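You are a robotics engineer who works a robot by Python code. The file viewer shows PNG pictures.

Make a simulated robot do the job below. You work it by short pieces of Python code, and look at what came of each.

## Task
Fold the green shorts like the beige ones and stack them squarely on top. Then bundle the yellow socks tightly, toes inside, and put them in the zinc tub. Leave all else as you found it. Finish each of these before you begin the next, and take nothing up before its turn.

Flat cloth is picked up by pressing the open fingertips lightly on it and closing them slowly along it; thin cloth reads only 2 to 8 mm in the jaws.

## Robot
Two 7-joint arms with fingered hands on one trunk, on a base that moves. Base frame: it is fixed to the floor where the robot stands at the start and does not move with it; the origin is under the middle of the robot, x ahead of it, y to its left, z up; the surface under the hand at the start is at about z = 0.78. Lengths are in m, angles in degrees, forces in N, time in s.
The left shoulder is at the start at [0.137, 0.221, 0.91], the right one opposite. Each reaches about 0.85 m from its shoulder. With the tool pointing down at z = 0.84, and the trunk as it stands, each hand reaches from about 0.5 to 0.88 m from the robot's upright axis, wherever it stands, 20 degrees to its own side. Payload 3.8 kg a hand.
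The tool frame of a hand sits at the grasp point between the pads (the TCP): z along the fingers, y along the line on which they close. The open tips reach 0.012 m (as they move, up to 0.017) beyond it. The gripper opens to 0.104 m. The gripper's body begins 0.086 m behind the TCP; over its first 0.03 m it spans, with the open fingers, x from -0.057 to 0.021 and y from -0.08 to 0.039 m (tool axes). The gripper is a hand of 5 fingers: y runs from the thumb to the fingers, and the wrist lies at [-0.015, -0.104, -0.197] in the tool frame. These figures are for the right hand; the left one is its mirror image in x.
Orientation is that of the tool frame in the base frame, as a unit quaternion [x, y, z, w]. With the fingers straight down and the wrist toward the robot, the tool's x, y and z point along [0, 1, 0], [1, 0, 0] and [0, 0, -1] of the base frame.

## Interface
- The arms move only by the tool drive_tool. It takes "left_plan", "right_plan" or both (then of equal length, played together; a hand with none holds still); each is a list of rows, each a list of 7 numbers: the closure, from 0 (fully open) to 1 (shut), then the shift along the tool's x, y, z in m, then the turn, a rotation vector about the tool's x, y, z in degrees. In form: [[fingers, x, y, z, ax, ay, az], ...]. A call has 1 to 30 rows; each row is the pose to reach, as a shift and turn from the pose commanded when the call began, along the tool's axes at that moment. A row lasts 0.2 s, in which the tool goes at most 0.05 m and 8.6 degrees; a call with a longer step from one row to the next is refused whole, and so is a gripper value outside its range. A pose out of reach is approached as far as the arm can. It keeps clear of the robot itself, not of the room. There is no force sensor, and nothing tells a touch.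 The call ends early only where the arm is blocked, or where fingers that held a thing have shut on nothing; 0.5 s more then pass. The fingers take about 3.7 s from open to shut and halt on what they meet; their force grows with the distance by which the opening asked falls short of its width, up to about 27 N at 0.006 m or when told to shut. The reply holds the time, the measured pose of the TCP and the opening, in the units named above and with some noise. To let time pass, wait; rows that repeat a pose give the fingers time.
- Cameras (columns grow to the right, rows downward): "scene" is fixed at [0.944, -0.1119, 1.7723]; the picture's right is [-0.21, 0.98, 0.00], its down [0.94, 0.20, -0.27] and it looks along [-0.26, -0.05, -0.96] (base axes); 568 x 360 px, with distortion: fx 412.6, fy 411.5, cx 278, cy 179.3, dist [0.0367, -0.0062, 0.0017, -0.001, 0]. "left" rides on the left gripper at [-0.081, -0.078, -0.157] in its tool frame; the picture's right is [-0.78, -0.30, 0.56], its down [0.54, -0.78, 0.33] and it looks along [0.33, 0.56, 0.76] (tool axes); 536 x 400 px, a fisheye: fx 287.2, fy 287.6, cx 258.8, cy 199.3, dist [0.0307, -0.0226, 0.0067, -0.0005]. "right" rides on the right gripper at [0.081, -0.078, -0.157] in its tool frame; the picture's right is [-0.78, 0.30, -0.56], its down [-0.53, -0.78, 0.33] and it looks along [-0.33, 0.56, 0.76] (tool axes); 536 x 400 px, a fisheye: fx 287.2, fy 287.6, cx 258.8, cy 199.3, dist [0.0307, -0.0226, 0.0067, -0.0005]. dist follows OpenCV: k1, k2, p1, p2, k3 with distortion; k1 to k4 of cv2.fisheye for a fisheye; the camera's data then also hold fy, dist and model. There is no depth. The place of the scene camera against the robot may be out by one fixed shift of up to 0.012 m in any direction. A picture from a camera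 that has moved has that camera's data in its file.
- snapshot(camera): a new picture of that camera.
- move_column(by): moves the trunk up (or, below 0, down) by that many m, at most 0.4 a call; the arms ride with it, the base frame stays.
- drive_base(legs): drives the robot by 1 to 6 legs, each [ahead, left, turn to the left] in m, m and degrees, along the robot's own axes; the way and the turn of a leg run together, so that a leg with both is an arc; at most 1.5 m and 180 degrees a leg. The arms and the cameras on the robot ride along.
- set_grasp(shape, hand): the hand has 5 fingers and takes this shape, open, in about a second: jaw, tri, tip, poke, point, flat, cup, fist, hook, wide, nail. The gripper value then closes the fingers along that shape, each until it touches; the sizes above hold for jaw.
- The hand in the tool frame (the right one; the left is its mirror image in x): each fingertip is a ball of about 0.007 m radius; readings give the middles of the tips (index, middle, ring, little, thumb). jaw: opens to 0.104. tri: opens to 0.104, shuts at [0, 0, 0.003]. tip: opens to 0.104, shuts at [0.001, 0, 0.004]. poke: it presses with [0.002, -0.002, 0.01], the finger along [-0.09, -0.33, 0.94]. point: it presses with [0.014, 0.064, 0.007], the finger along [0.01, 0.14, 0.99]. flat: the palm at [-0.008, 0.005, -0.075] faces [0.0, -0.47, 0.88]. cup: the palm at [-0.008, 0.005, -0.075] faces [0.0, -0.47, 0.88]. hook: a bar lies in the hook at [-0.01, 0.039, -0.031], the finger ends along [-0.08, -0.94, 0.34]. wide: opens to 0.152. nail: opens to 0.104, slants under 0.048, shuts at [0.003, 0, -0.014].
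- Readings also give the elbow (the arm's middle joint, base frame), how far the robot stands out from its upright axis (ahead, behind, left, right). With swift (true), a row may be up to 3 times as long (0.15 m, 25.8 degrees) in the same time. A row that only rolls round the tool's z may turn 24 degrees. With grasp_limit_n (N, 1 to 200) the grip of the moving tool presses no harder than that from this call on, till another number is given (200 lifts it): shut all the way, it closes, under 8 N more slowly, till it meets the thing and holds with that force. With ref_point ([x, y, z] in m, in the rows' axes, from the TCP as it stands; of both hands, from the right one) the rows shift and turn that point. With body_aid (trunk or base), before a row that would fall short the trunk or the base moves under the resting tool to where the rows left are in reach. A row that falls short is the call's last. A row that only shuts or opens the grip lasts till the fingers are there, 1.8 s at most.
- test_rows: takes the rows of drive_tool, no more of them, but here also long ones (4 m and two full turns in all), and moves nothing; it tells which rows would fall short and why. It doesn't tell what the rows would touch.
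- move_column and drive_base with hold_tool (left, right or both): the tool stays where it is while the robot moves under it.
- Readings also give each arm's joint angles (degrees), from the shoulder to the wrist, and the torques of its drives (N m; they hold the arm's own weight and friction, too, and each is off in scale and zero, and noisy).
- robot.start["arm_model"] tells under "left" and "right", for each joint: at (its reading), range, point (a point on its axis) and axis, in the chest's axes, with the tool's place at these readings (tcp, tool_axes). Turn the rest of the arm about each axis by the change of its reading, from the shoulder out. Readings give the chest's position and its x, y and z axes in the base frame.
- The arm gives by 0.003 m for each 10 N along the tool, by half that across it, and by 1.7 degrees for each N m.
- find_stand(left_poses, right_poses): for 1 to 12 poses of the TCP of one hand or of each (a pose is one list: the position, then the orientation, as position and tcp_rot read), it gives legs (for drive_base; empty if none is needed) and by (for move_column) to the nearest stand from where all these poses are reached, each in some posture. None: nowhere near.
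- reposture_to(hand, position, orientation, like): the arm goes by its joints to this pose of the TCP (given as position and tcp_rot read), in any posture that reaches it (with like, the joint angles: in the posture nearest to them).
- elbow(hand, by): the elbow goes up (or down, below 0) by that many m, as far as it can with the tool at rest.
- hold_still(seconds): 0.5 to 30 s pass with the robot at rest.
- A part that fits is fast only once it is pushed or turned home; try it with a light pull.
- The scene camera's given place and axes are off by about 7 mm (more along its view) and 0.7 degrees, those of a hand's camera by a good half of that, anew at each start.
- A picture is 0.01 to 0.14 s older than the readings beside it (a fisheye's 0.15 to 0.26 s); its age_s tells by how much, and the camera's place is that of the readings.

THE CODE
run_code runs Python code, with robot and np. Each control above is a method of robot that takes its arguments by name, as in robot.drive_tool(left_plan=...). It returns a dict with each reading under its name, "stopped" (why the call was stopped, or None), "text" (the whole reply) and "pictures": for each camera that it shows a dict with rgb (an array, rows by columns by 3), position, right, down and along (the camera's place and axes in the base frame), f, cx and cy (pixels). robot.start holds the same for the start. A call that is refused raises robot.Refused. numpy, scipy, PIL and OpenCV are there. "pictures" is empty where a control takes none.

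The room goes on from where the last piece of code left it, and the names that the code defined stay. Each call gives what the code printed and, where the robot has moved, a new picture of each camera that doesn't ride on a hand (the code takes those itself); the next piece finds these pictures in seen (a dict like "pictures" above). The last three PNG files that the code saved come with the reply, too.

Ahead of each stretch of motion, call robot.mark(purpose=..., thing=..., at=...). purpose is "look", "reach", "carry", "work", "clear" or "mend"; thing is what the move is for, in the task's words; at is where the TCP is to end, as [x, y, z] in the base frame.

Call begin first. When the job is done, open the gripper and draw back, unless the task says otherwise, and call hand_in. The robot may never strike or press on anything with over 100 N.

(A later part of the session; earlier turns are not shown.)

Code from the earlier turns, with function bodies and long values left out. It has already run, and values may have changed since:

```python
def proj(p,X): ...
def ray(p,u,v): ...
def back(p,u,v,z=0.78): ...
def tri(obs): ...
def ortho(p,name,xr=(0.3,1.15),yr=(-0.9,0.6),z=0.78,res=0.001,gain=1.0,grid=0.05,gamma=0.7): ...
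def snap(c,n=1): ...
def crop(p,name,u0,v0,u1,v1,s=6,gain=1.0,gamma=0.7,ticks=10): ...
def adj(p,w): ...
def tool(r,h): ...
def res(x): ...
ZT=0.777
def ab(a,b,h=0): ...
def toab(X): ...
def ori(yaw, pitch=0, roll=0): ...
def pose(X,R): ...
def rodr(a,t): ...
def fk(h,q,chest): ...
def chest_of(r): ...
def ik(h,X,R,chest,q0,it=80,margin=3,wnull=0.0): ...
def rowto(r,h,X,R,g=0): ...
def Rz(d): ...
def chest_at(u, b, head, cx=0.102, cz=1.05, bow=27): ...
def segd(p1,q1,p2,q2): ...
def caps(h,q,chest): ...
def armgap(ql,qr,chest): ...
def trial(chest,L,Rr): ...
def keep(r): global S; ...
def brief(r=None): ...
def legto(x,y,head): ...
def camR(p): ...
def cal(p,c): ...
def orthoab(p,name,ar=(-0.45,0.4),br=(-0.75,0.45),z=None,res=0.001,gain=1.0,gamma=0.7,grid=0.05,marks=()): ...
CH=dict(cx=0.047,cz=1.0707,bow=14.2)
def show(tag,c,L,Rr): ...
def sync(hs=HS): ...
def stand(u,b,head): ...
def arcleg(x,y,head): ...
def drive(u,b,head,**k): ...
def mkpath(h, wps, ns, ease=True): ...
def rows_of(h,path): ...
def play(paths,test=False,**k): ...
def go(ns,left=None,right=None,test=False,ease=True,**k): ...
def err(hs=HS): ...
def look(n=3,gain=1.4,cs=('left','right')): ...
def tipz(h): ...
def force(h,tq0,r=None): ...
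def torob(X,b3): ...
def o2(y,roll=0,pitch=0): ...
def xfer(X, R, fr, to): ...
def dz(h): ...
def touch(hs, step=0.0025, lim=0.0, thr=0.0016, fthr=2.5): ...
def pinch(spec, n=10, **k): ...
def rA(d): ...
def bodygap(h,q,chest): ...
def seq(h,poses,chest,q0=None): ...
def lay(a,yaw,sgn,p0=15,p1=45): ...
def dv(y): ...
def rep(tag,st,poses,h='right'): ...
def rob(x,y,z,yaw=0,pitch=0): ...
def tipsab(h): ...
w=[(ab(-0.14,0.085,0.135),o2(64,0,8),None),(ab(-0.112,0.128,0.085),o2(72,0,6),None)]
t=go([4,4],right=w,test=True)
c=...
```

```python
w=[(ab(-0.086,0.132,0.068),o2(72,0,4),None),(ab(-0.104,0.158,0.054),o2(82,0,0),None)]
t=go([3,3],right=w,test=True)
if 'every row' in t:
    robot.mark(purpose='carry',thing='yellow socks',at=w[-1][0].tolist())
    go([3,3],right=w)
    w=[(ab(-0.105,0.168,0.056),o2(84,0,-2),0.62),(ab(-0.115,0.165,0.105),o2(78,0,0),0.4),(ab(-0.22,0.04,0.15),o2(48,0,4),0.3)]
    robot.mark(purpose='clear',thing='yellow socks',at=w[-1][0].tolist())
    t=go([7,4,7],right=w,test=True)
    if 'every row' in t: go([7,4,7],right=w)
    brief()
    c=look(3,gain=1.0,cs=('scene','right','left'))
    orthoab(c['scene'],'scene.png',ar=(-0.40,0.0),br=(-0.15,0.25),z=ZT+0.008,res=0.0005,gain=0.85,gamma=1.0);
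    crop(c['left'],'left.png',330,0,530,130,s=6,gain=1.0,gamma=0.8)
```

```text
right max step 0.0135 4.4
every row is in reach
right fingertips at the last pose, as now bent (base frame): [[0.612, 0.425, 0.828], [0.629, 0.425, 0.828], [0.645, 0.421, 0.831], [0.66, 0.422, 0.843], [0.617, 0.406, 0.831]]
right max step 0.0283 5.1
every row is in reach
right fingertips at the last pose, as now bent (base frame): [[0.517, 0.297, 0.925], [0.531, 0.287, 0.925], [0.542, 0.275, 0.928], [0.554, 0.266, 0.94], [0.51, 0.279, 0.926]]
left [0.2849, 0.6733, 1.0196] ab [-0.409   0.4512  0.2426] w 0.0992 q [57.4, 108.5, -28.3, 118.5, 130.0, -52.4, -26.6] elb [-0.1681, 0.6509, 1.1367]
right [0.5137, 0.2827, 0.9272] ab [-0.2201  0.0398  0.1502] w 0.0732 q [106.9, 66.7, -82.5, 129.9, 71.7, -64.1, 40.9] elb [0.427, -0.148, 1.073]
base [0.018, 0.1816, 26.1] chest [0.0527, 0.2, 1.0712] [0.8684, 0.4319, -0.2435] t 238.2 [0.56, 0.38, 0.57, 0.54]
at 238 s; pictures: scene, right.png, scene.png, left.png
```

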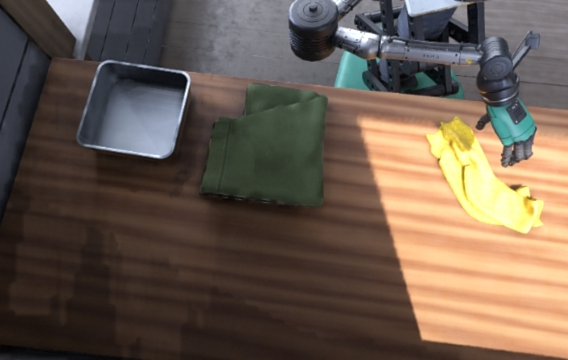

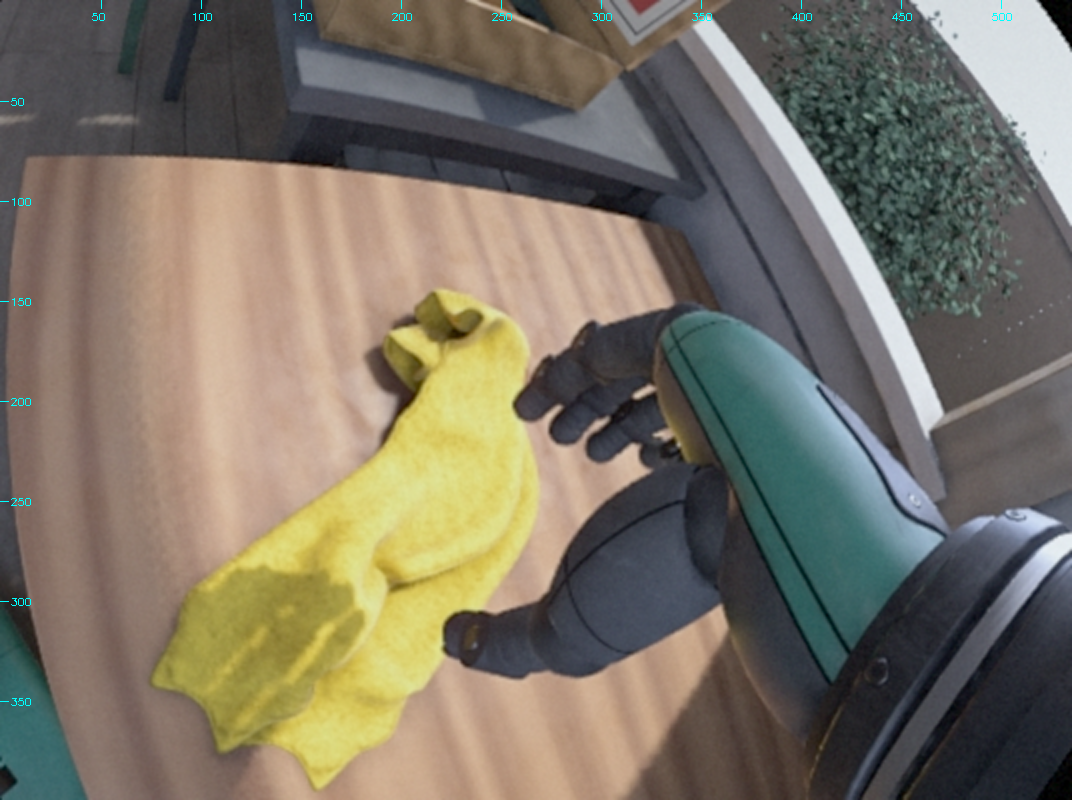

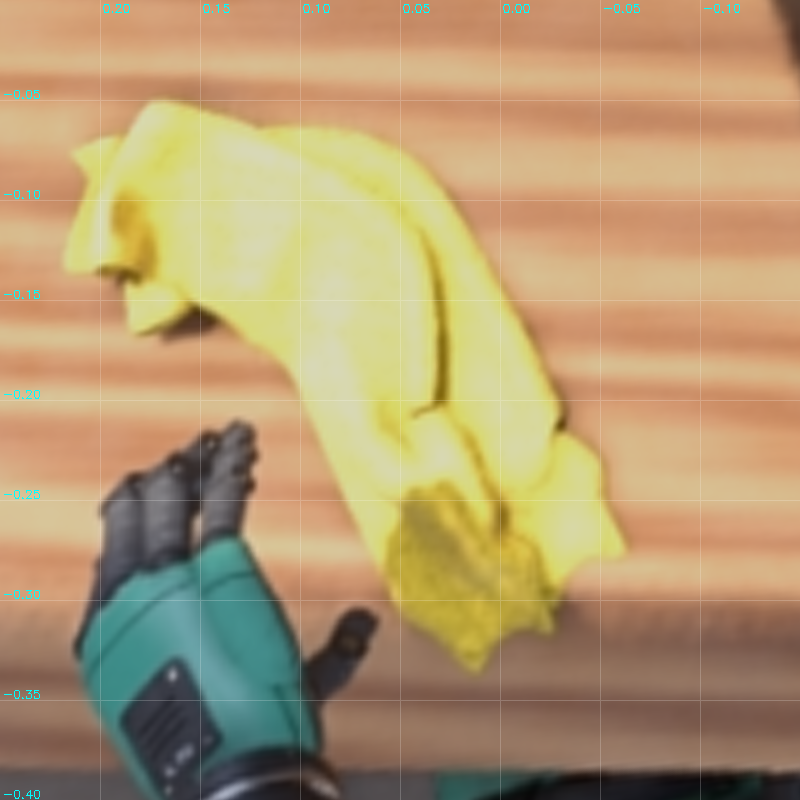

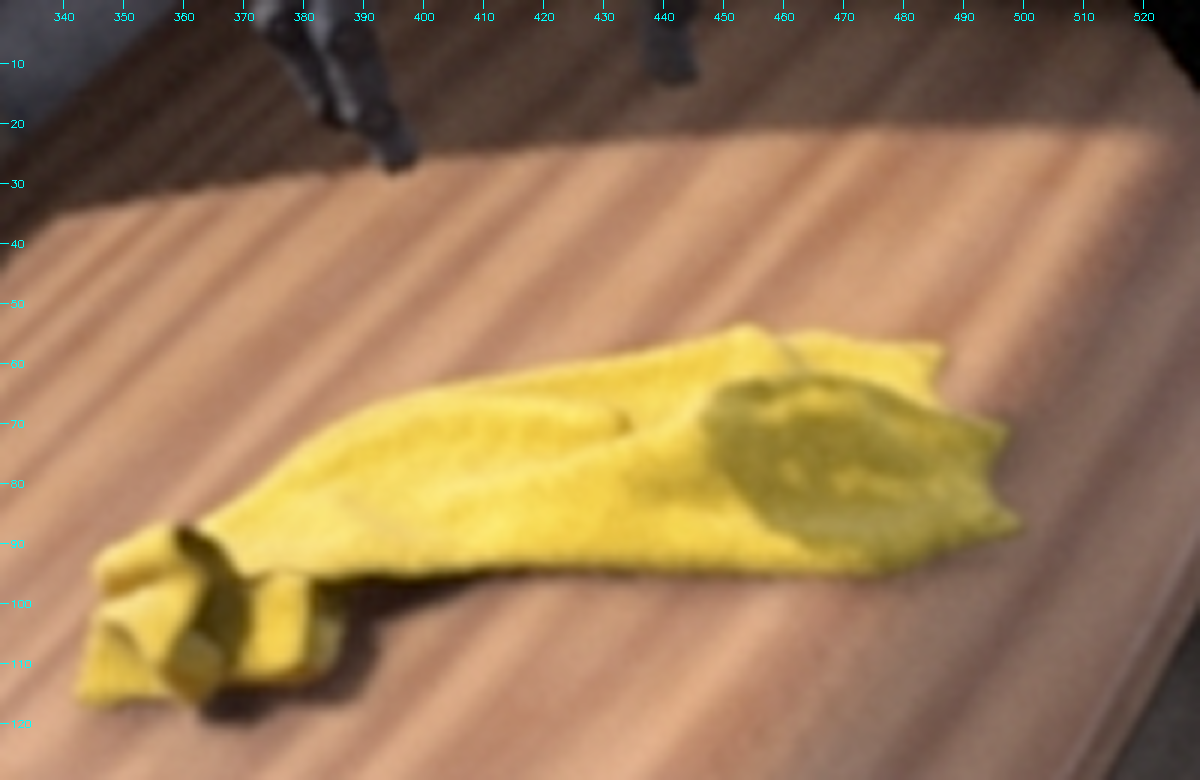

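```python
def loc(o,d):
    o=np.array(o); e=np.array([np.cos(np.radians(d)),np.sin(np.radians(d))]); n=np.array([-e[1],e[0]])
    return lambda s,l,h: ab(*(o+s*e+l*n),h)
orthoab(c['right'],'o.png',ar=(-0.40,0.0),br=(-0.15,0.25),z=ZT+0.008,res=0.0005,gain=1.0,gamma=0.8);
LB=loc((-0.318,-0.003),28)
w=[(LB(0.05,0.018,0.06),o2(30,0,3),0.38),(LB(0.046,0.018,0.024),o2(28,0,3),0.38)]
t=go([5,3],right=w,test=True)
c0=chest_of(S)
for nm,X,R in [('pinch',LB(0.046,0.018,0.01),o2(28,0,3)),('f1',ab(-0.25,-0.01,0.02),o2(33,0,30)),('f2',ab(-0.21,0.01,0.04),o2(33,0,-55))]:
    q,e,pts=ik('right',X,R,c0,np.array(S['right_joint angles']),it=80,margin=3); print(nm,q.round(),round(e*1e3,1),toab(pts[3]))
print([ (j['range']) for j in robot.start['arm_model']['right']['joints']] if 'joints' in robot.start['arm_model']['right'] else robot.start['arm_model']['right'])
```

```text
right max step 0.0267 4.5
every row is in reach
right fingertips at the last pose, as now bent (base frame): [[0.482, 0.3, 0.799], [0.491, 0.285, 0.799], [0.5, 0.272, 0.802], [0.51, 0.259, 0.816], [0.413, 0.246, 0.795]]
pinch [ 92.  60. -96. 141.  33. -76.  82.] 2.0 [-0.3331 -0.3542  0.2443]
f1 [ 68.  81. -93. 141. -23. -48.  98.] 28.4 [-0.4154 -0.4332  0.238 ]
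f2 [102.  34. -94.  78.  99. -99.  32.] 0.1 [-0.2824 -0.2298  0.2726]
{'at': [152.79, 59.34, -76.74, 113.73, 94.7, -101.48, 54.96], 'range': [[-66.0, 170.0], [-23.0, 147.0], [-147.0, 147.0], [2.0, 144.0], [-164.0, 164.0], [-115.0, 115.0], [-172.0, 172.0]], 'point': [[0.0395, -0.1521, 0.0001], [0.0395, -0.2211, 0.0001], [0.06, -0.2965, 0.0399], [0.1129, -0.4576, 0.1577], [0.1286, -0.391, 0.2426], [0.1442, -0.2124, 0.3753], [0.1935, -0.2123, 0.351]], 'axis': [[0.0, -1.0, 0.0], [0.8895, 0.0, -0.4569], [0.233, -0.8602, 0.4536], [-0.9559, -0.117, 0.2693], [0.0697, 0.8005, 0.5952], [0.3626, -0.5762, 0.7325], [0.8969, 0.0021, -0.4423]], 'slides': [False, False, False, False, False, False, False], 'tcp': [0.3262, -0.1969, 0.2462], 'tool_axes': [[-0.0008, 1.0, 0.0032], [0.893, -0.0008, 0.4501], [0.4501, 0.0032, -0.893]]}
at 238 s; pictures: scene, o.png
```

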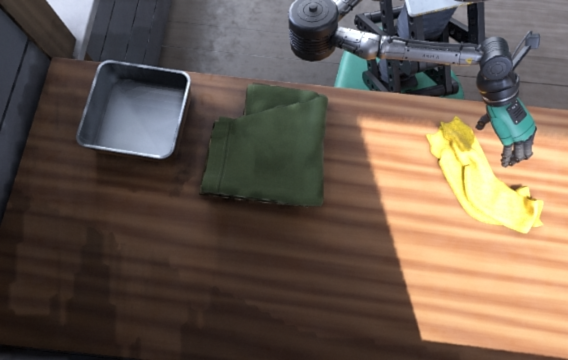

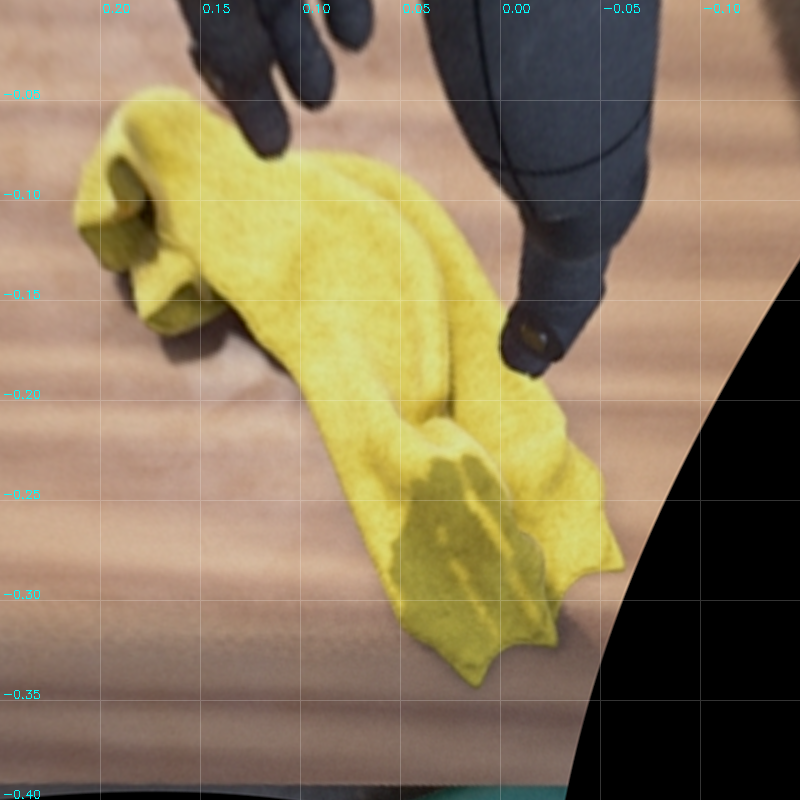

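```python
import time; print(CH)
LA=loc((-0.284,-0.04),32)
P=[(LB(0.046,0.018,0.01),o2(28,0,3)),(LA(0.04,0,0.012),o2(32,0,3)),(LA(0.10,0,0.04),o2(32,0,-55)),(LA(0.15,0,0.04),o2(40,0,-50)),
   (LA(0.0,0,-0.02),o2(32,0,22)),(LA(0.17,0,-0.02),o2(32,0,22))]
for st in [(-0.04,0.0,22),(-0.08,0.0,22),(-0.12,0.0,22),(-0.08,0.06,15),(-0.12,0.06,15),(-0.08,-0.06,25),(-0.10,0.1,10)]:
    rep('',st,P)
```

```text
{'cx': 0.047, 'cz': 1.0707, 'bow': 14.2}
 (-0.04, 0.0, 22) e [0, 0, 0, 0, 0, 0] j4 [132, 129, 53, 32, 139, 108] j6 [-70, -57, -108, -102, -43, -40] elb b [np.float64(-0.36), np.float64(-0.4), np.float64(-0.17), np.float64(-0.11), np.float64(-0.43), np.float64(-0.34)] h [np.float64(0.21), np.float64(0.24), np.float64(0.24), np.float64(0.25), np.float64(0.26), np.float64(0.19)] body 0.16
 (-0.08, 0.0, 22) e [0, 0, 0, 21, 0, 0] j4 [125, 121, 26, 18, 132, 99] j6 [-67, -55, -106, -98, -38, -35] elb b [np.float64(-0.35), np.float64(-0.39), np.float64(-0.1), np.float64(-0.04), np.float64(-0.43), np.float64(-0.33)] h [np.float64(0.21), np.float64(0.23), np.float64(0.25), np.float64(0.27), np.float64(0.25), np.float64(0.19)] body 0.18
 (-0.12, 0.0, 22) e [0, 0, 24, 45, 210, 111] j4 [117, 112, 6, 6, 6, 6] j6 [-64, -53, -101, -93, -78, -47] elb b [np.float64(-0.34), np.float64(-0.37), np.float64(-0.1), np.float64(-0.09), np.float64(-0.19), np.float64(-0.11)] h [np.float64(0.21), np.float64(0.23), np.float64(0.26), np.float64(0.27), np.float64(0.19), np.float64(0.22)] body 0.16
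 (-0.08, 0.06, 15) e [0, 0, 1, 23, 216, 127] j4 [124, 118, 10, 6, 6, 6] j6 [-62, -52, -104, -96, -84, -54] elb b [np.float64(-0.34), np.float64(-0.36), np.float64(-0.04), np.float64(-0.06), np.float64(-0.18), np.float64(-0.1)] h [np.float64(0.21), np.float64(0.23), np.float64(0.26), np.float64(0.27), np.float64(0.17), np.float64(0.22)] body 0.15
 (-0.12, 0.06, 15) e [0, 0, 29, 49, 0, 0] j4 [115, 108, 21, 21, 121, 85] j6 [-60, -51, -101, -93, -26, -26] elb b [np.float64(-0.32), np.float64(-0.35), np.float64(-0.04), np.float64(-0.03), np.float64(-0.39), np.float64(-0.28)] h [np.float64(0.21), np.float64(0.22), np.float64(0.27), np.float64(0.27), np.float64(0.24), np.float64(0.19)] body 0.18
 (-0.08, -0.06, 25) e [0, 0, 5, 29, 241, 135] j4 [121, 119, 10, 6, 6, 6] j6 [-72, -60, -103, -96, -78, -48] elb b [np.float64(-0.36), np.float64(-0.4), np.float64(-0.09), np.float64(-0.11), np.float64(-0.2), np.float64(-0.12)] h [np.float64(0.2), np.float64(0.22), np.float64(0.26), np.float64(0.27), np.float64(0.19), np.float64(0.23)] body 0.15
 (-0.1, 0.1, 10) e [0, 0, 23, 42, 190, 103] j4 [117, 109, 6, 6, 6, 6] j6 [-58, -50, -100, -93, -82, -51] elb b [np.float64(-0.32), np.float64(-0.33), np.float64(-0.06), np.float64(-0.05), np.float64(-0.17), np.float64(-0.08)] h [np.float64(0.21), np.float64(0.22), np.float64(0.26), np.float64(0.27), np.float64(0.18), np.float64(0.22)] body 0.14
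at 238 s; pictures: none, as the robot has not moved
```

```python
robot.mark(purpose='reach',thing='yellow socks',at=LB(0.046,0.018,0.012).tolist())
r=drive(-0.03,0.0,22); print(toab(S['right_position']),S['robot x, y, heading'])
w=[(LB(0.046,0.018,0.06),o2(30,0,3),0.38),(LB(0.046,0.018,0.022),o2(28,0,3),0.38)]
t=go([5,3],right=w,test=True)
if 'every row' in t:
    go([5,3],right=w); brief()
    print(np.round(tipsab('right'),3))
    c=look(3,gain=1.0,cs=('right','left'))
    crop(c['left'],'left.png',330,0,530,130,s=6,gain=1.0,gamma=0.8)
```

```text
[-0.2875  0.0651  0.1492] [-0.0502, 0.1834, 27.9]
right max step 0.0224 4.9
every row is in reach
right fingertips at the last pose, as now bent (base frame): [[0.481, 0.3, 0.798], [0.49, 0.285, 0.798], [0.499, 0.272, 0.801], [0.509, 0.259, 0.815], [0.412, 0.246, 0.794]]
left [0.2032, 0.6851, 1.0193] ab [-0.4891  0.471   0.2423] w 0.0992 q [57.3, 108.5, -28.5, 118.5, 129.9, -52.3, -26.7] elb [-0.2491, 0.6491, 1.138]
right [0.4489, 0.271, 0.7993] ab [-0.2858  0.0346  0.0223] w 0.0654 q [93.3, 66.4, -93.4, 133.7, 39.6, -67.6, 72.4] elb [0.3679, -0.131, 1.034]
base [-0.0501, 0.1834, 27.9] chest [-0.0151, 0.2048, 1.0724] [0.8556, 0.4575, -0.2421] t 241.9 [0.55, 0.37, 0.57, 0.54]
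[[-0.253  0.059  0.02 ]
 [-0.245  0.043  0.02 ]
 [-0.238  0.029  0.023]
 [-0.23   0.016  0.037]
 [-0.321  0.016  0.017]]
at 242 s; pictures: scene, right.png, left.png
```

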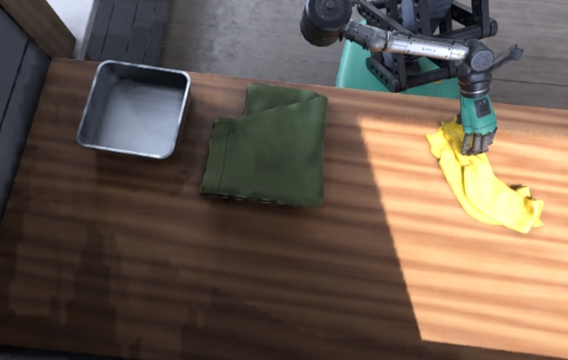

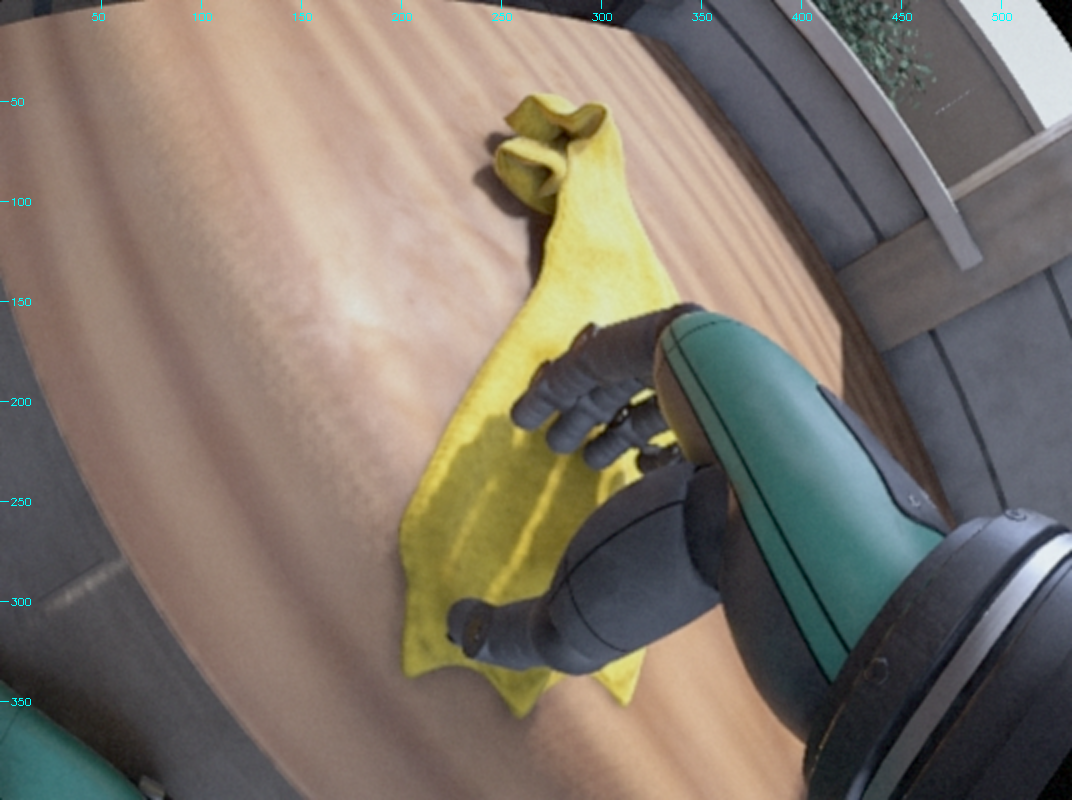

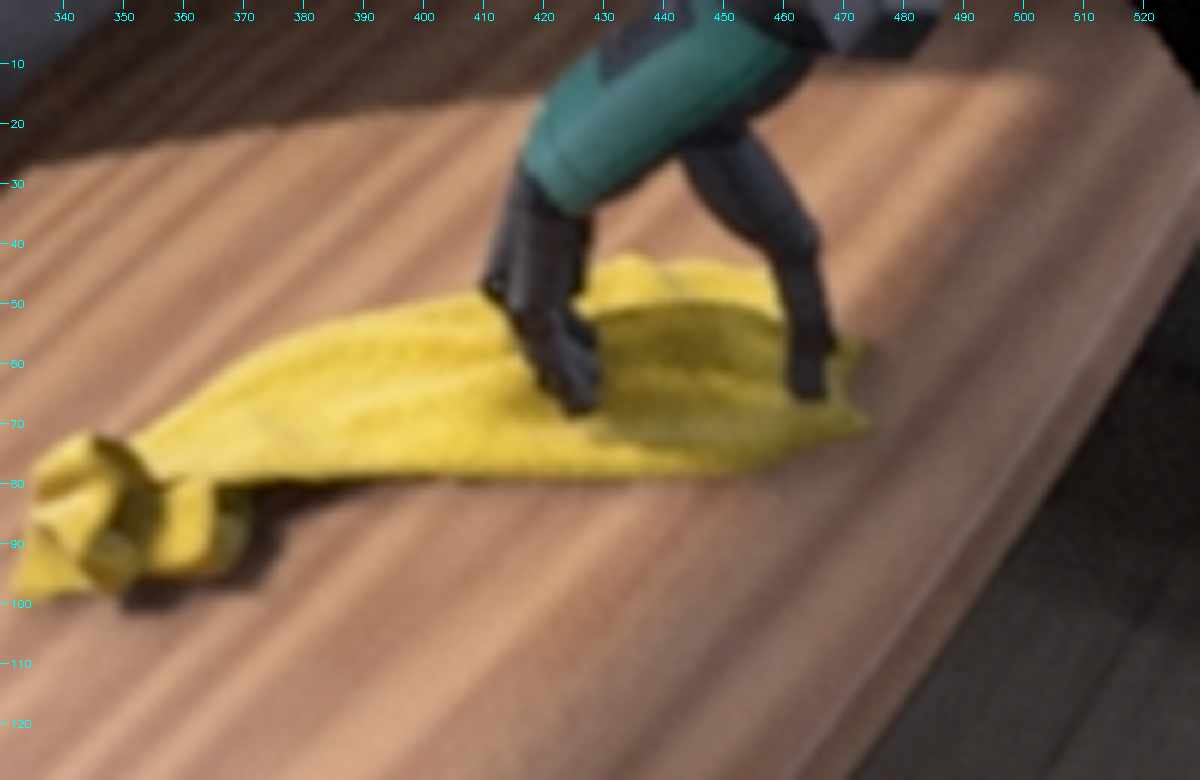

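```python
tq=S['right_joint torques']
go(3,right=(LB(0.047,0.018,0.0105),None,None),ease=False)
print(toab(S['right_position']),force('right',tq),S['right_grip_width']); print(np.round(tipsab('right'),4))
```

```text
[-0.2858  0.0356  0.0153] [0.  0.  6.3] 0.0651
[[-0.2531  0.0596  0.0123]
 [-0.2454  0.044   0.0126]
 [-0.2379  0.0306  0.0162]
 [-0.2296  0.0167  0.0297]
 [-0.3208  0.0166  0.0098]]
at 243 s; pictures: scene
```

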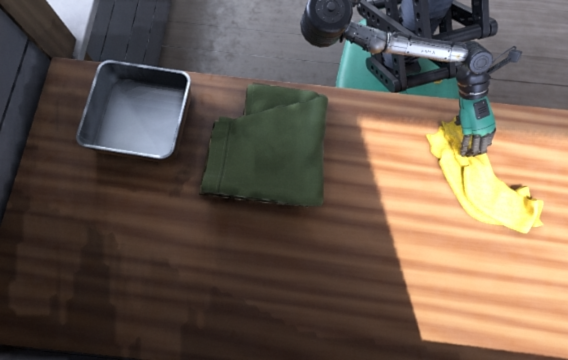

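```python
pinch({'right':0.022},n=13,grasp_limit_n=10)
print(toab(S['right_position']),force('right',tq),S['right_grip_width']); print(np.round(tipsab('right'),4))
c=look(3,gain=1.0,cs=('right','left'))
crop(c['left'],'left.png',330,0,530,130,s=6,gain=1.0,gamma=0.8)
```

```text
[-0.2661  0.0459  0.0126] [1.4 1.6 1.3] 0.0124
[[-0.2595  0.0556  0.0104]
 [-0.2505  0.0418  0.0106]
 [-0.2452  0.0266  0.0128]
 [-0.2372  0.0144  0.0252]
 [-0.2721  0.0443  0.0115]]
at 247 s; pictures: scene, right.png, left.png
```

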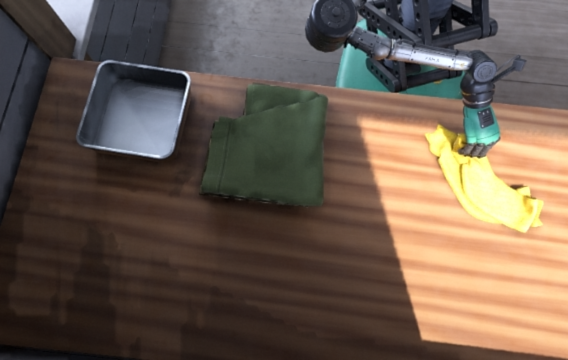

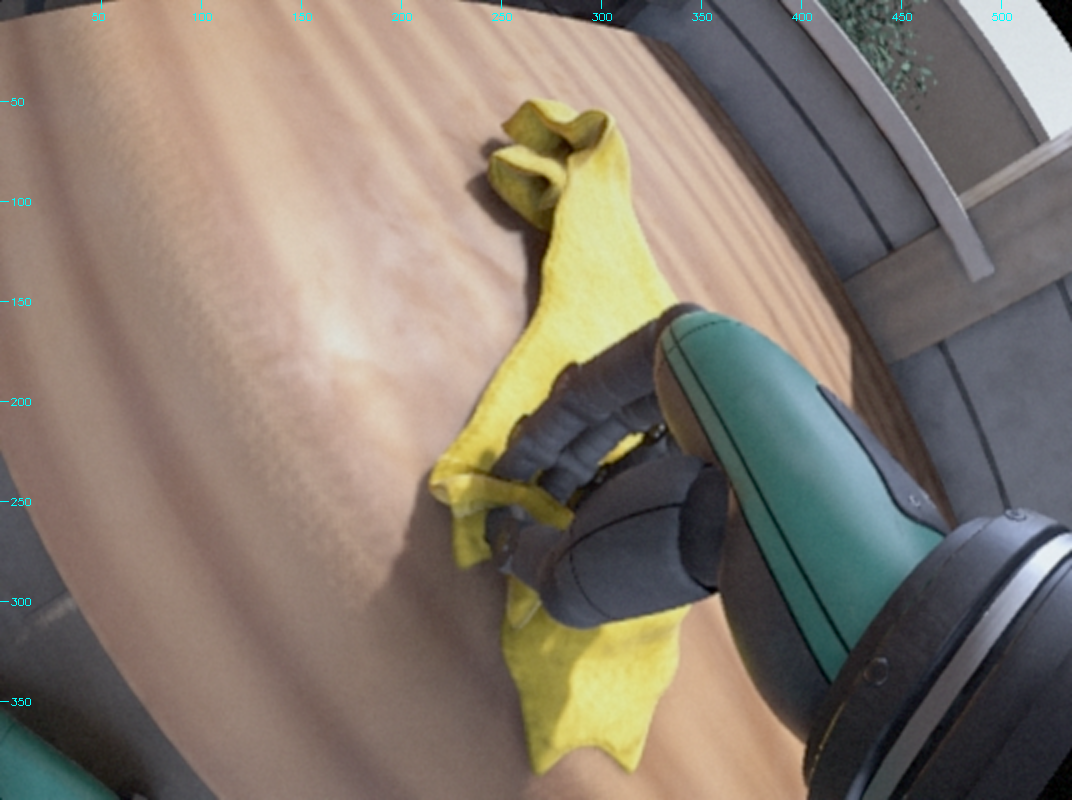

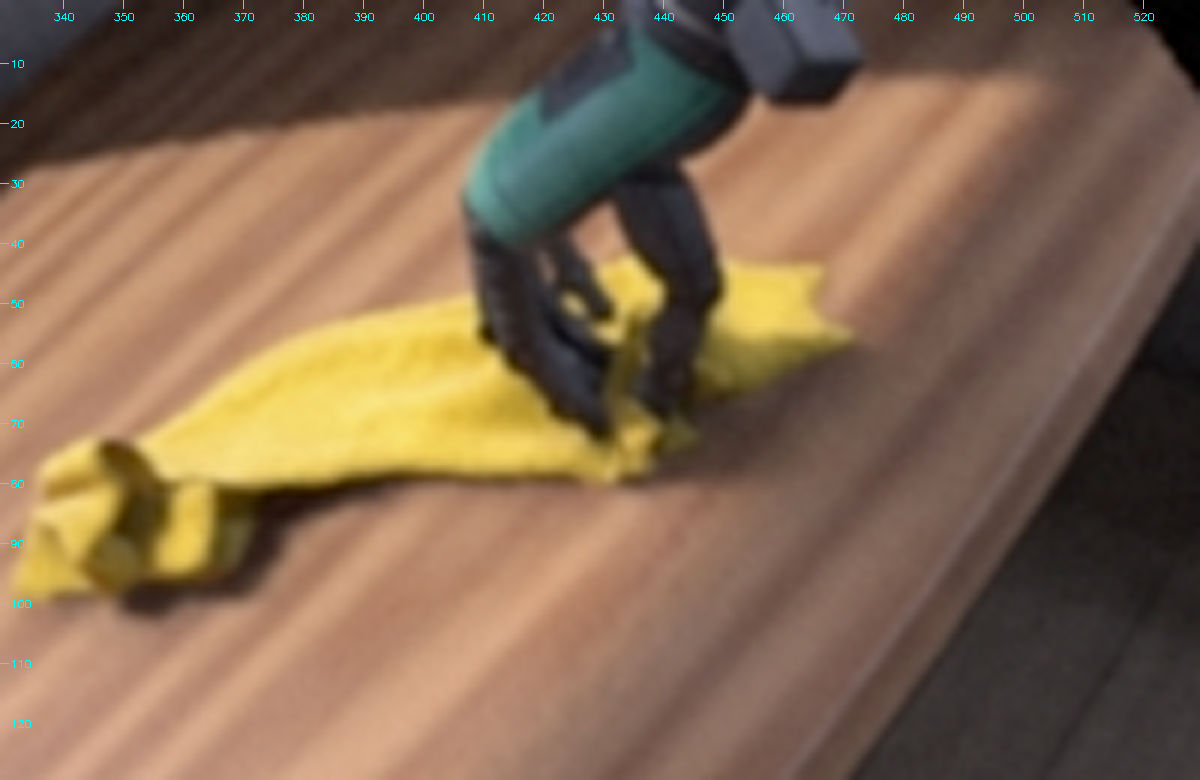

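```python
LA=loc((-0.283,-0.040),32)
w=[(ab(-0.248,0.042,0.06),o2(29,0,2),None),(ab(-0.228,0.006,0.065),o2(32,0,0),None),(LA(0.064,0.013,0.028),o2(33,0,2),None)]
t=go([3,3,4],right=w,test=True)
if 'every row' in t:
    robot.mark(purpose='carry',thing='yellow socks',at=w[-1][0].tolist())
    go([3,3,4],right=w); print(toab(S['right_position']),S['right_grip_width'])
    c=look(3,gain=1.0,cs=('scene','right','left'))
    orthoab(c['scene'],'scene.png',ar=(-0.40,0.0),br=(-0.15,0.25),z=ZT+0.008,res=0.0005,gain=0.85,gamma=1.0);
    crop(c['left'],'left.png',330,0,530,130,s=6,gain=1.0,gamma=0.8)
```

```text
right max step 0.0229 1.5
every row is in reach
right fingertips at the last pose, as now bent (base frame): [[0.506, 0.258, 0.803], [0.517, 0.245, 0.803], [0.525, 0.231, 0.806], [0.535, 0.22, 0.818], [0.496, 0.243, 0.805]]
[-0.2359  0.0047  0.0284] 0.0087
at 250 s; pictures: scene, right.png, scene.png, left.png
```

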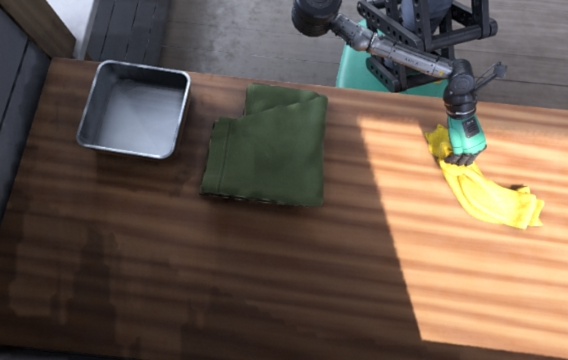

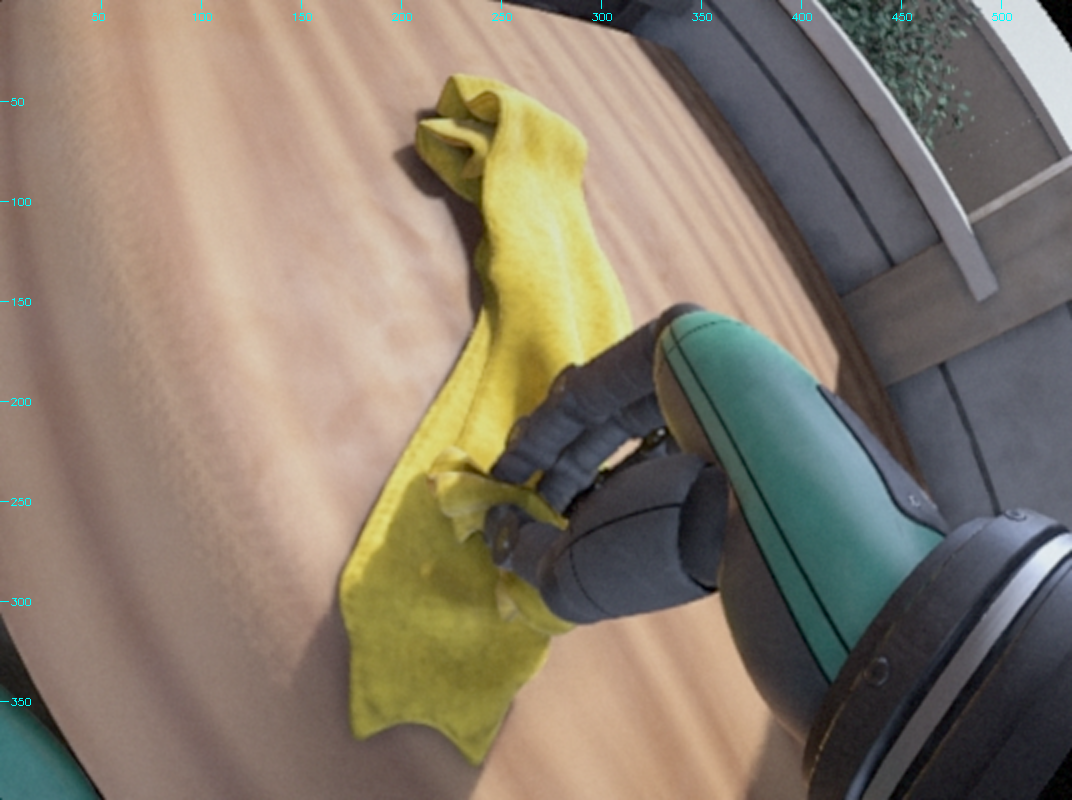

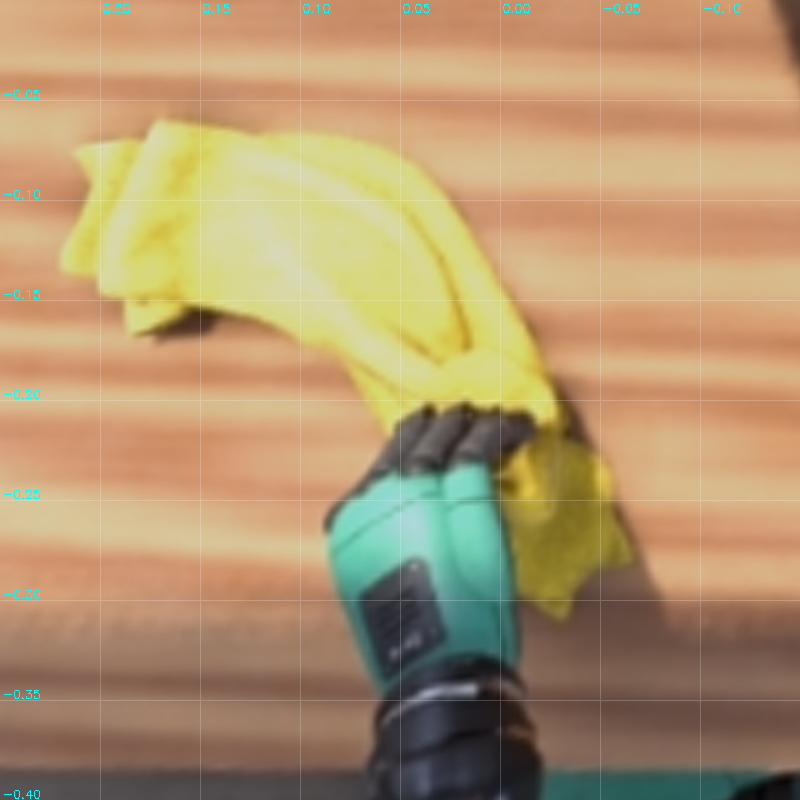

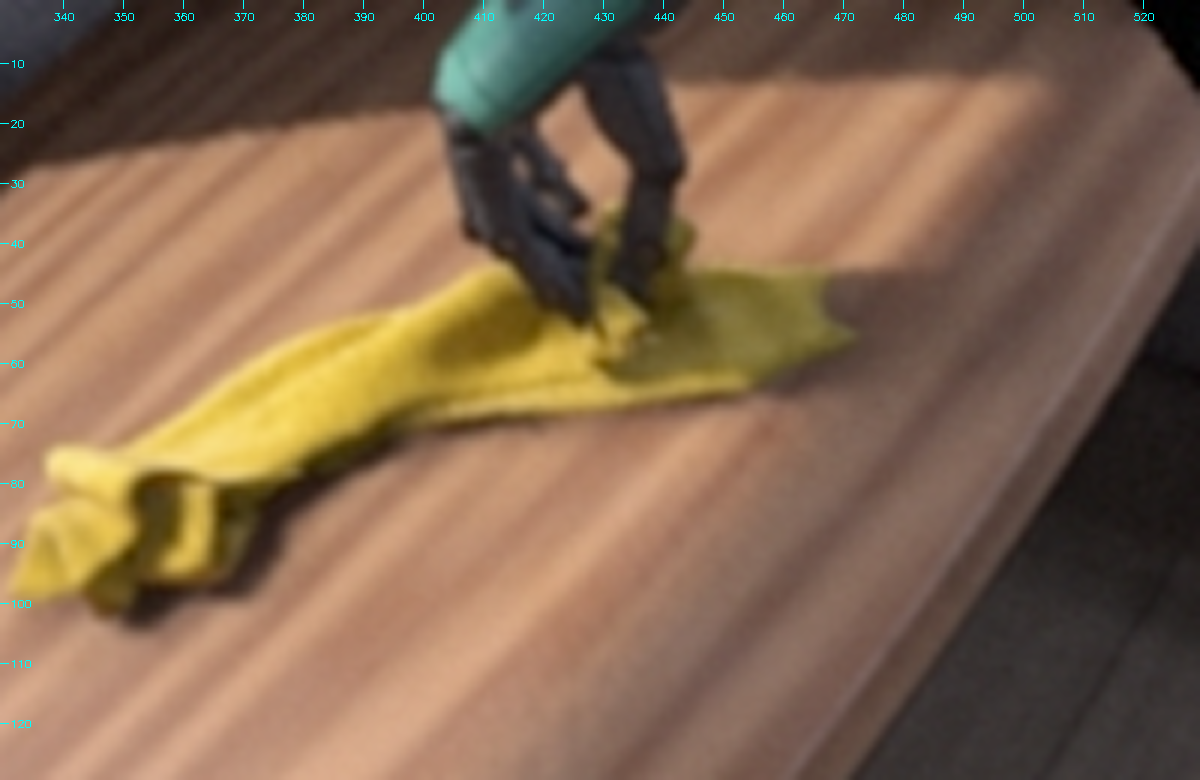

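```python
robot.mark(purpose='reach',thing='yellow socks',at=LA(0.05,0.006,0.017).tolist())
go([3,7],right=[(LA(0.064,0.013,0.024),o2(33,0,2),0.8),(LA(0.051,0.008,0.028),o2(32,0,5),0.3)],ease=False)
tq=S['right_joint torques']; print(S['right_grip_width'])
go(3,right=(LA(0.05,0.005,0.0135),None,None),ease=False)
print(toab(S['right_position']),force('right',tq),S['right_grip_width']); print(np.round(tipsab('right'),4))
c=look(3,gain=1.0,cs=('right','left'))
crop(c['left'],'left.png',330,0,530,130,s=6,gain=1.0,gamma=0.8)
```

```text
0.0722
[-0.2437 -0.0086  0.0174] [-0.3  0.7  4.8] 0.0725
[[-0.2108  0.0194  0.0175]
 [-0.2019  0.0046  0.017 ]
 [-0.1916 -0.0089  0.0216]
 [-0.1835 -0.0217  0.0345]
 [-0.2802 -0.0322  0.0104]]
at 253 s; pictures: scene, right.png, left.png
```

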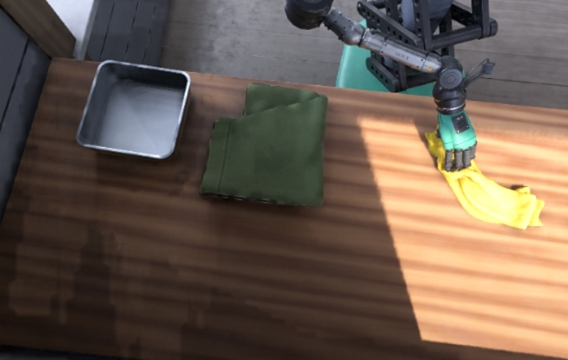

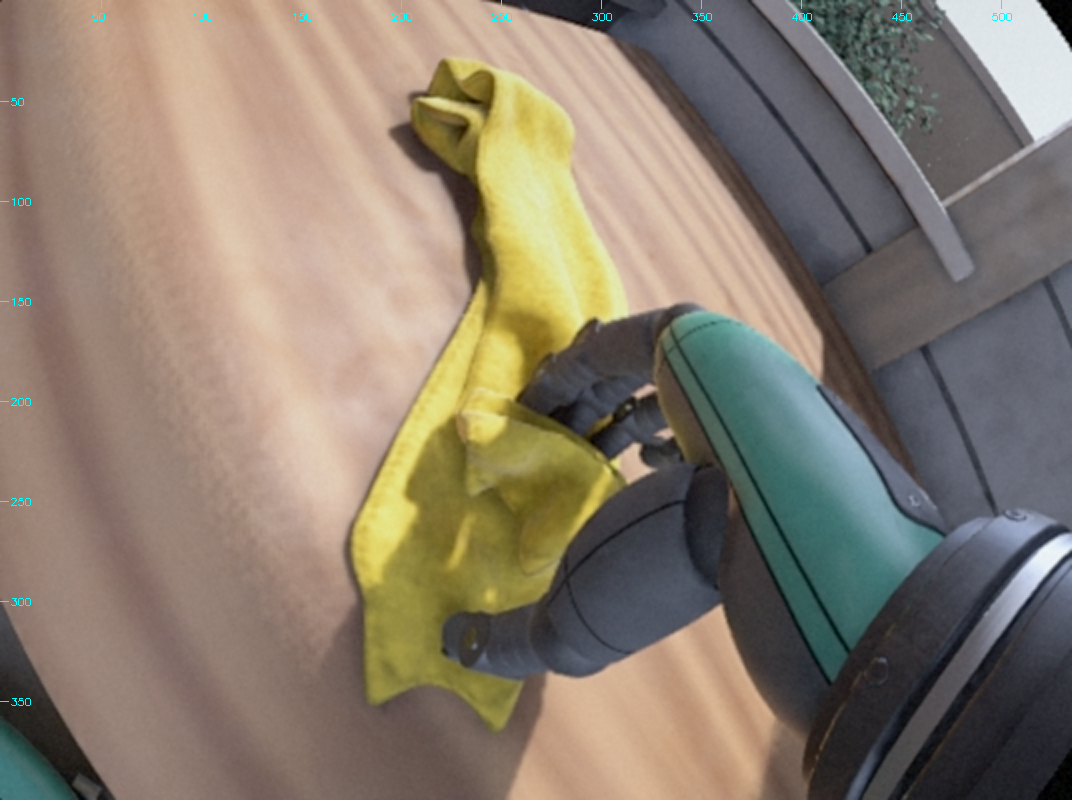

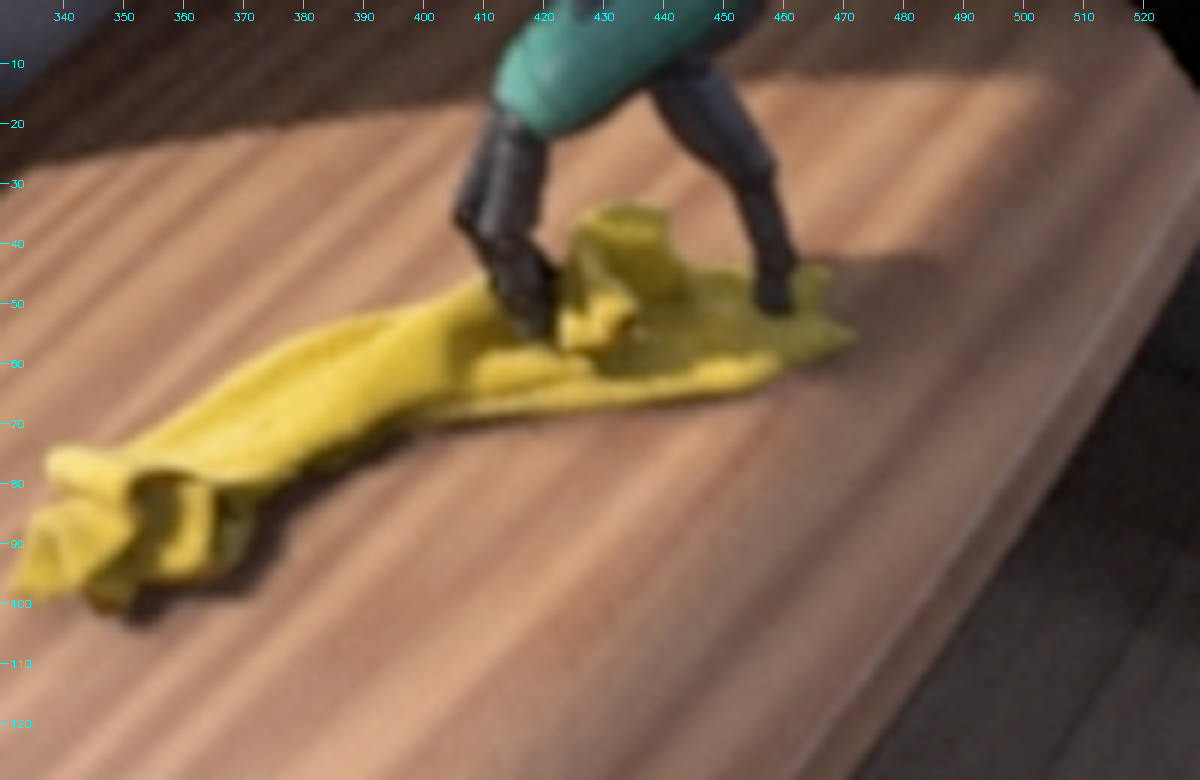

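```python
P=[]
n=14
for i in range(n+2):
    k=min(1,(i+1)/11); g=min(1,0.3+0.7*(i+1)/n)
    P.append((LA(0.05+0.026*k,0.005,0.0115-0.001*k),o2(32,0,3.3+2.5*k),g))
play({'right':P},grasp_limit_n=10)
print(toab(S['right_position']),force('right',tq),S['right_grip_width']); print(np.round(tipsab('right'),4))
c=look(3,gain=1.0,cs=('right','left'))
crop(c['left'],'left.png',330,0,530,130,s=6,gain=1.0,gamma=0.8)
```

```text
[-0.2213  0.0048  0.0139] [1.9 2.5 1.9] 0.0093
[[-0.2154  0.0155  0.012 ]
 [-0.2067  0.0008  0.0121]
 [-0.2006 -0.0154  0.0132]
 [-0.1932 -0.0271  0.027 ]
 [-0.2282  0.0018  0.011 ]]
at 258 s; pictures: scene, right.png, left.png
```

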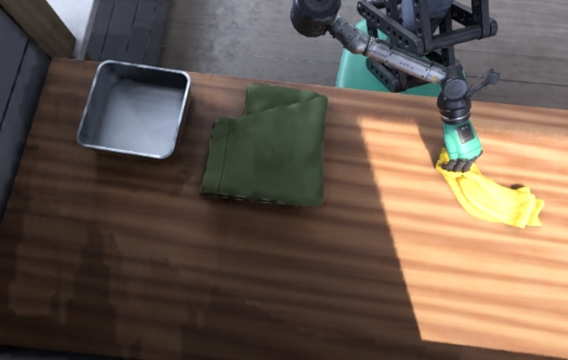

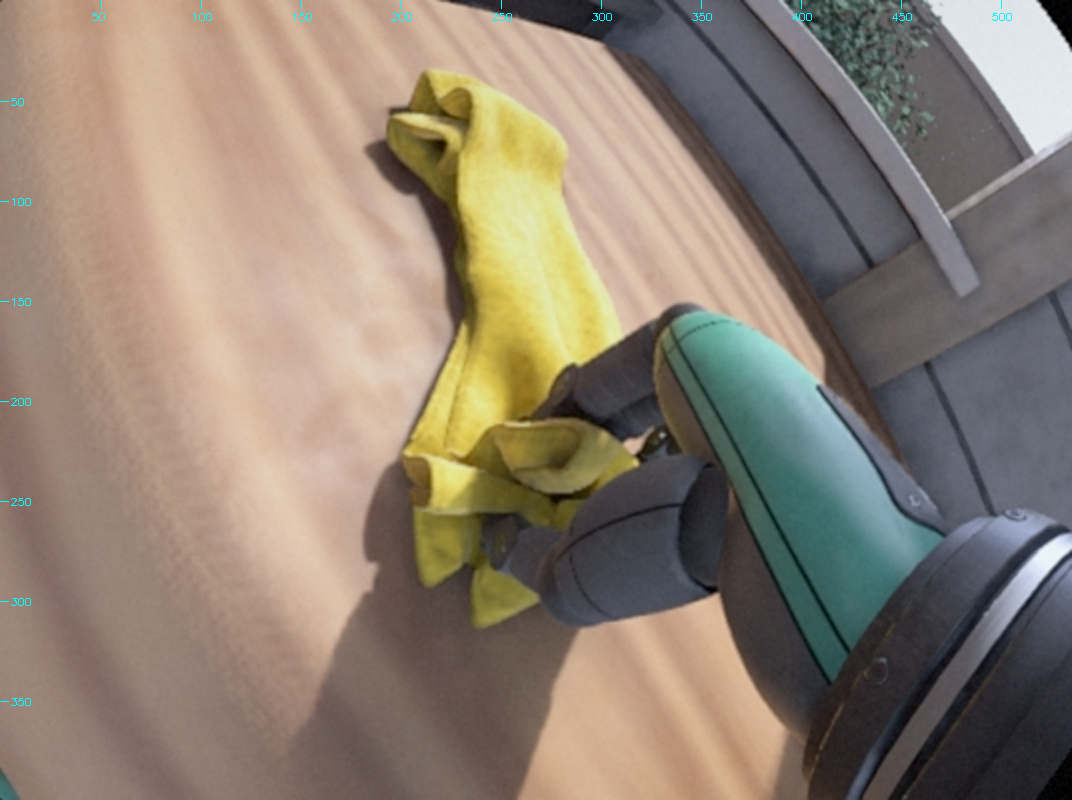

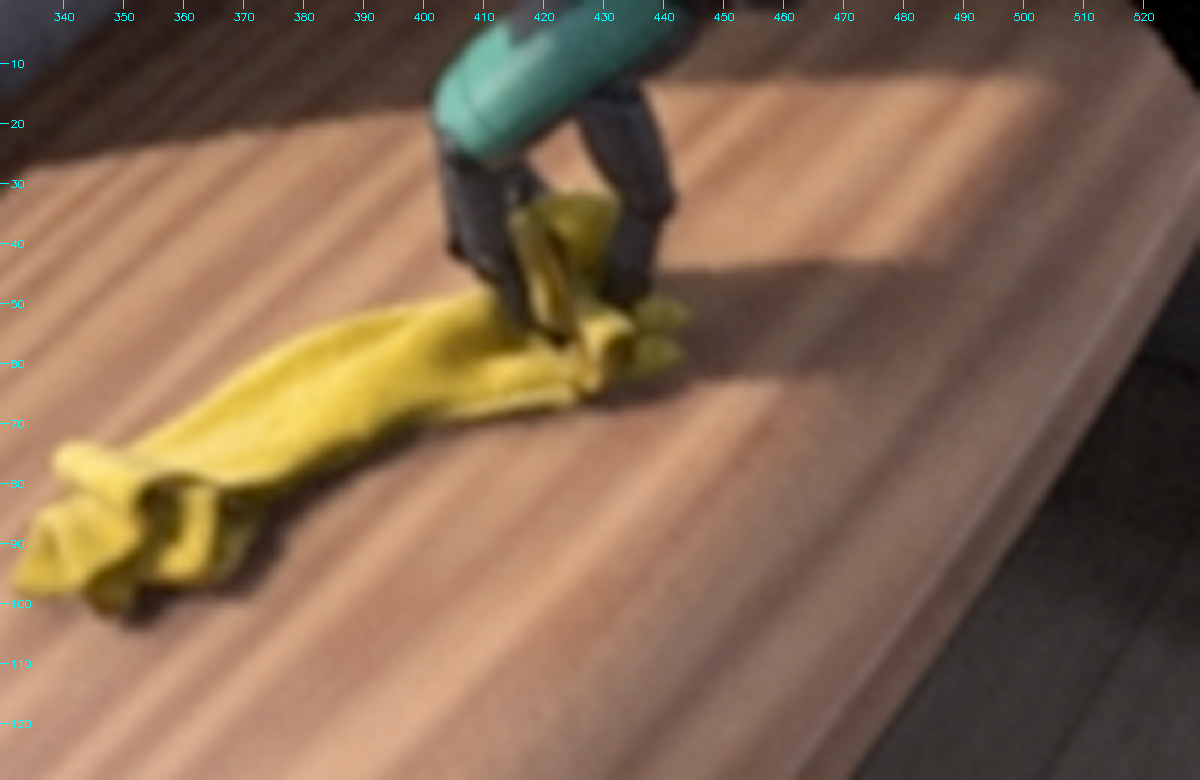

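```python
w=[(LA(0.088,0.005,0.036),o2(32,0,-20),None),(LA(0.122,0.005,0.042),o2(33,0,-50),None),(LA(0.130,0.005,0.035),o2(33,0,-58),None)]
t=go([5,5,3],right=w,test=True)
if 'every row' in t:
    robot.mark(purpose='work',thing='yellow socks',at=w[-1][0].tolist())
    go([5,5,3],right=w); brief()
    print(np.round(tipsab('right'),4),force('right',tq))
    c=look(3,gain=1.0,cs=('scene','right','left'))
    orthoab(c['scene'],'scene.png',ar=(-0.40,0.0),br=(-0.15,0.25),z=ZT+0.008,res=0.0005,gain=0.85,gamma=1.0);
    crop(c['left'],'left.png',330,0,530,130,s=6,gain=1.0,gamma=0.8)
```

```text
right max step 0.0103 7.5
every row is in reach
right fingertips at the last pose, as now bent (base frame): [[0.556, 0.287, 0.802], [0.567, 0.273, 0.802], [0.578, 0.26, 0.806], [0.596, 0.256, 0.812], [0.553, 0.277, 0.818]]
left [0.2029, 0.6851, 1.0198] ab [-0.4894  0.471   0.2428] w 0.0992 q [57.4, 108.6, -28.3, 118.5, 130.0, -52.5, -26.6] elb [-0.249, 0.649, 1.137]
right [0.5588, 0.2805, 0.8125] ab [-0.1755  0.0331  0.0355] w 0.0074 q [99.5, 11.1, -92.4, 25.1, 92.3, -105.4, 3.8] elb [0.393, 0.1411, 1.0371]
base [-0.0501, 0.1834, 27.9] chest [-0.0148, 0.2051, 1.071] [0.8553, 0.4573, -0.2438] t 261.3 [0.75, 0.37, 0.57, 0.34]
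[[-0.1761  0.0397  0.025 ]
 [-0.1678  0.0254  0.0274]
 [-0.1594  0.011   0.0309]
 [-0.1415  0.0049  0.0358]
 [-0.181   0.0308  0.0409]] [ -4.2  -1.6 -14.6]
at 261 s; pictures: scene, right.png, scene.png, left.png
```

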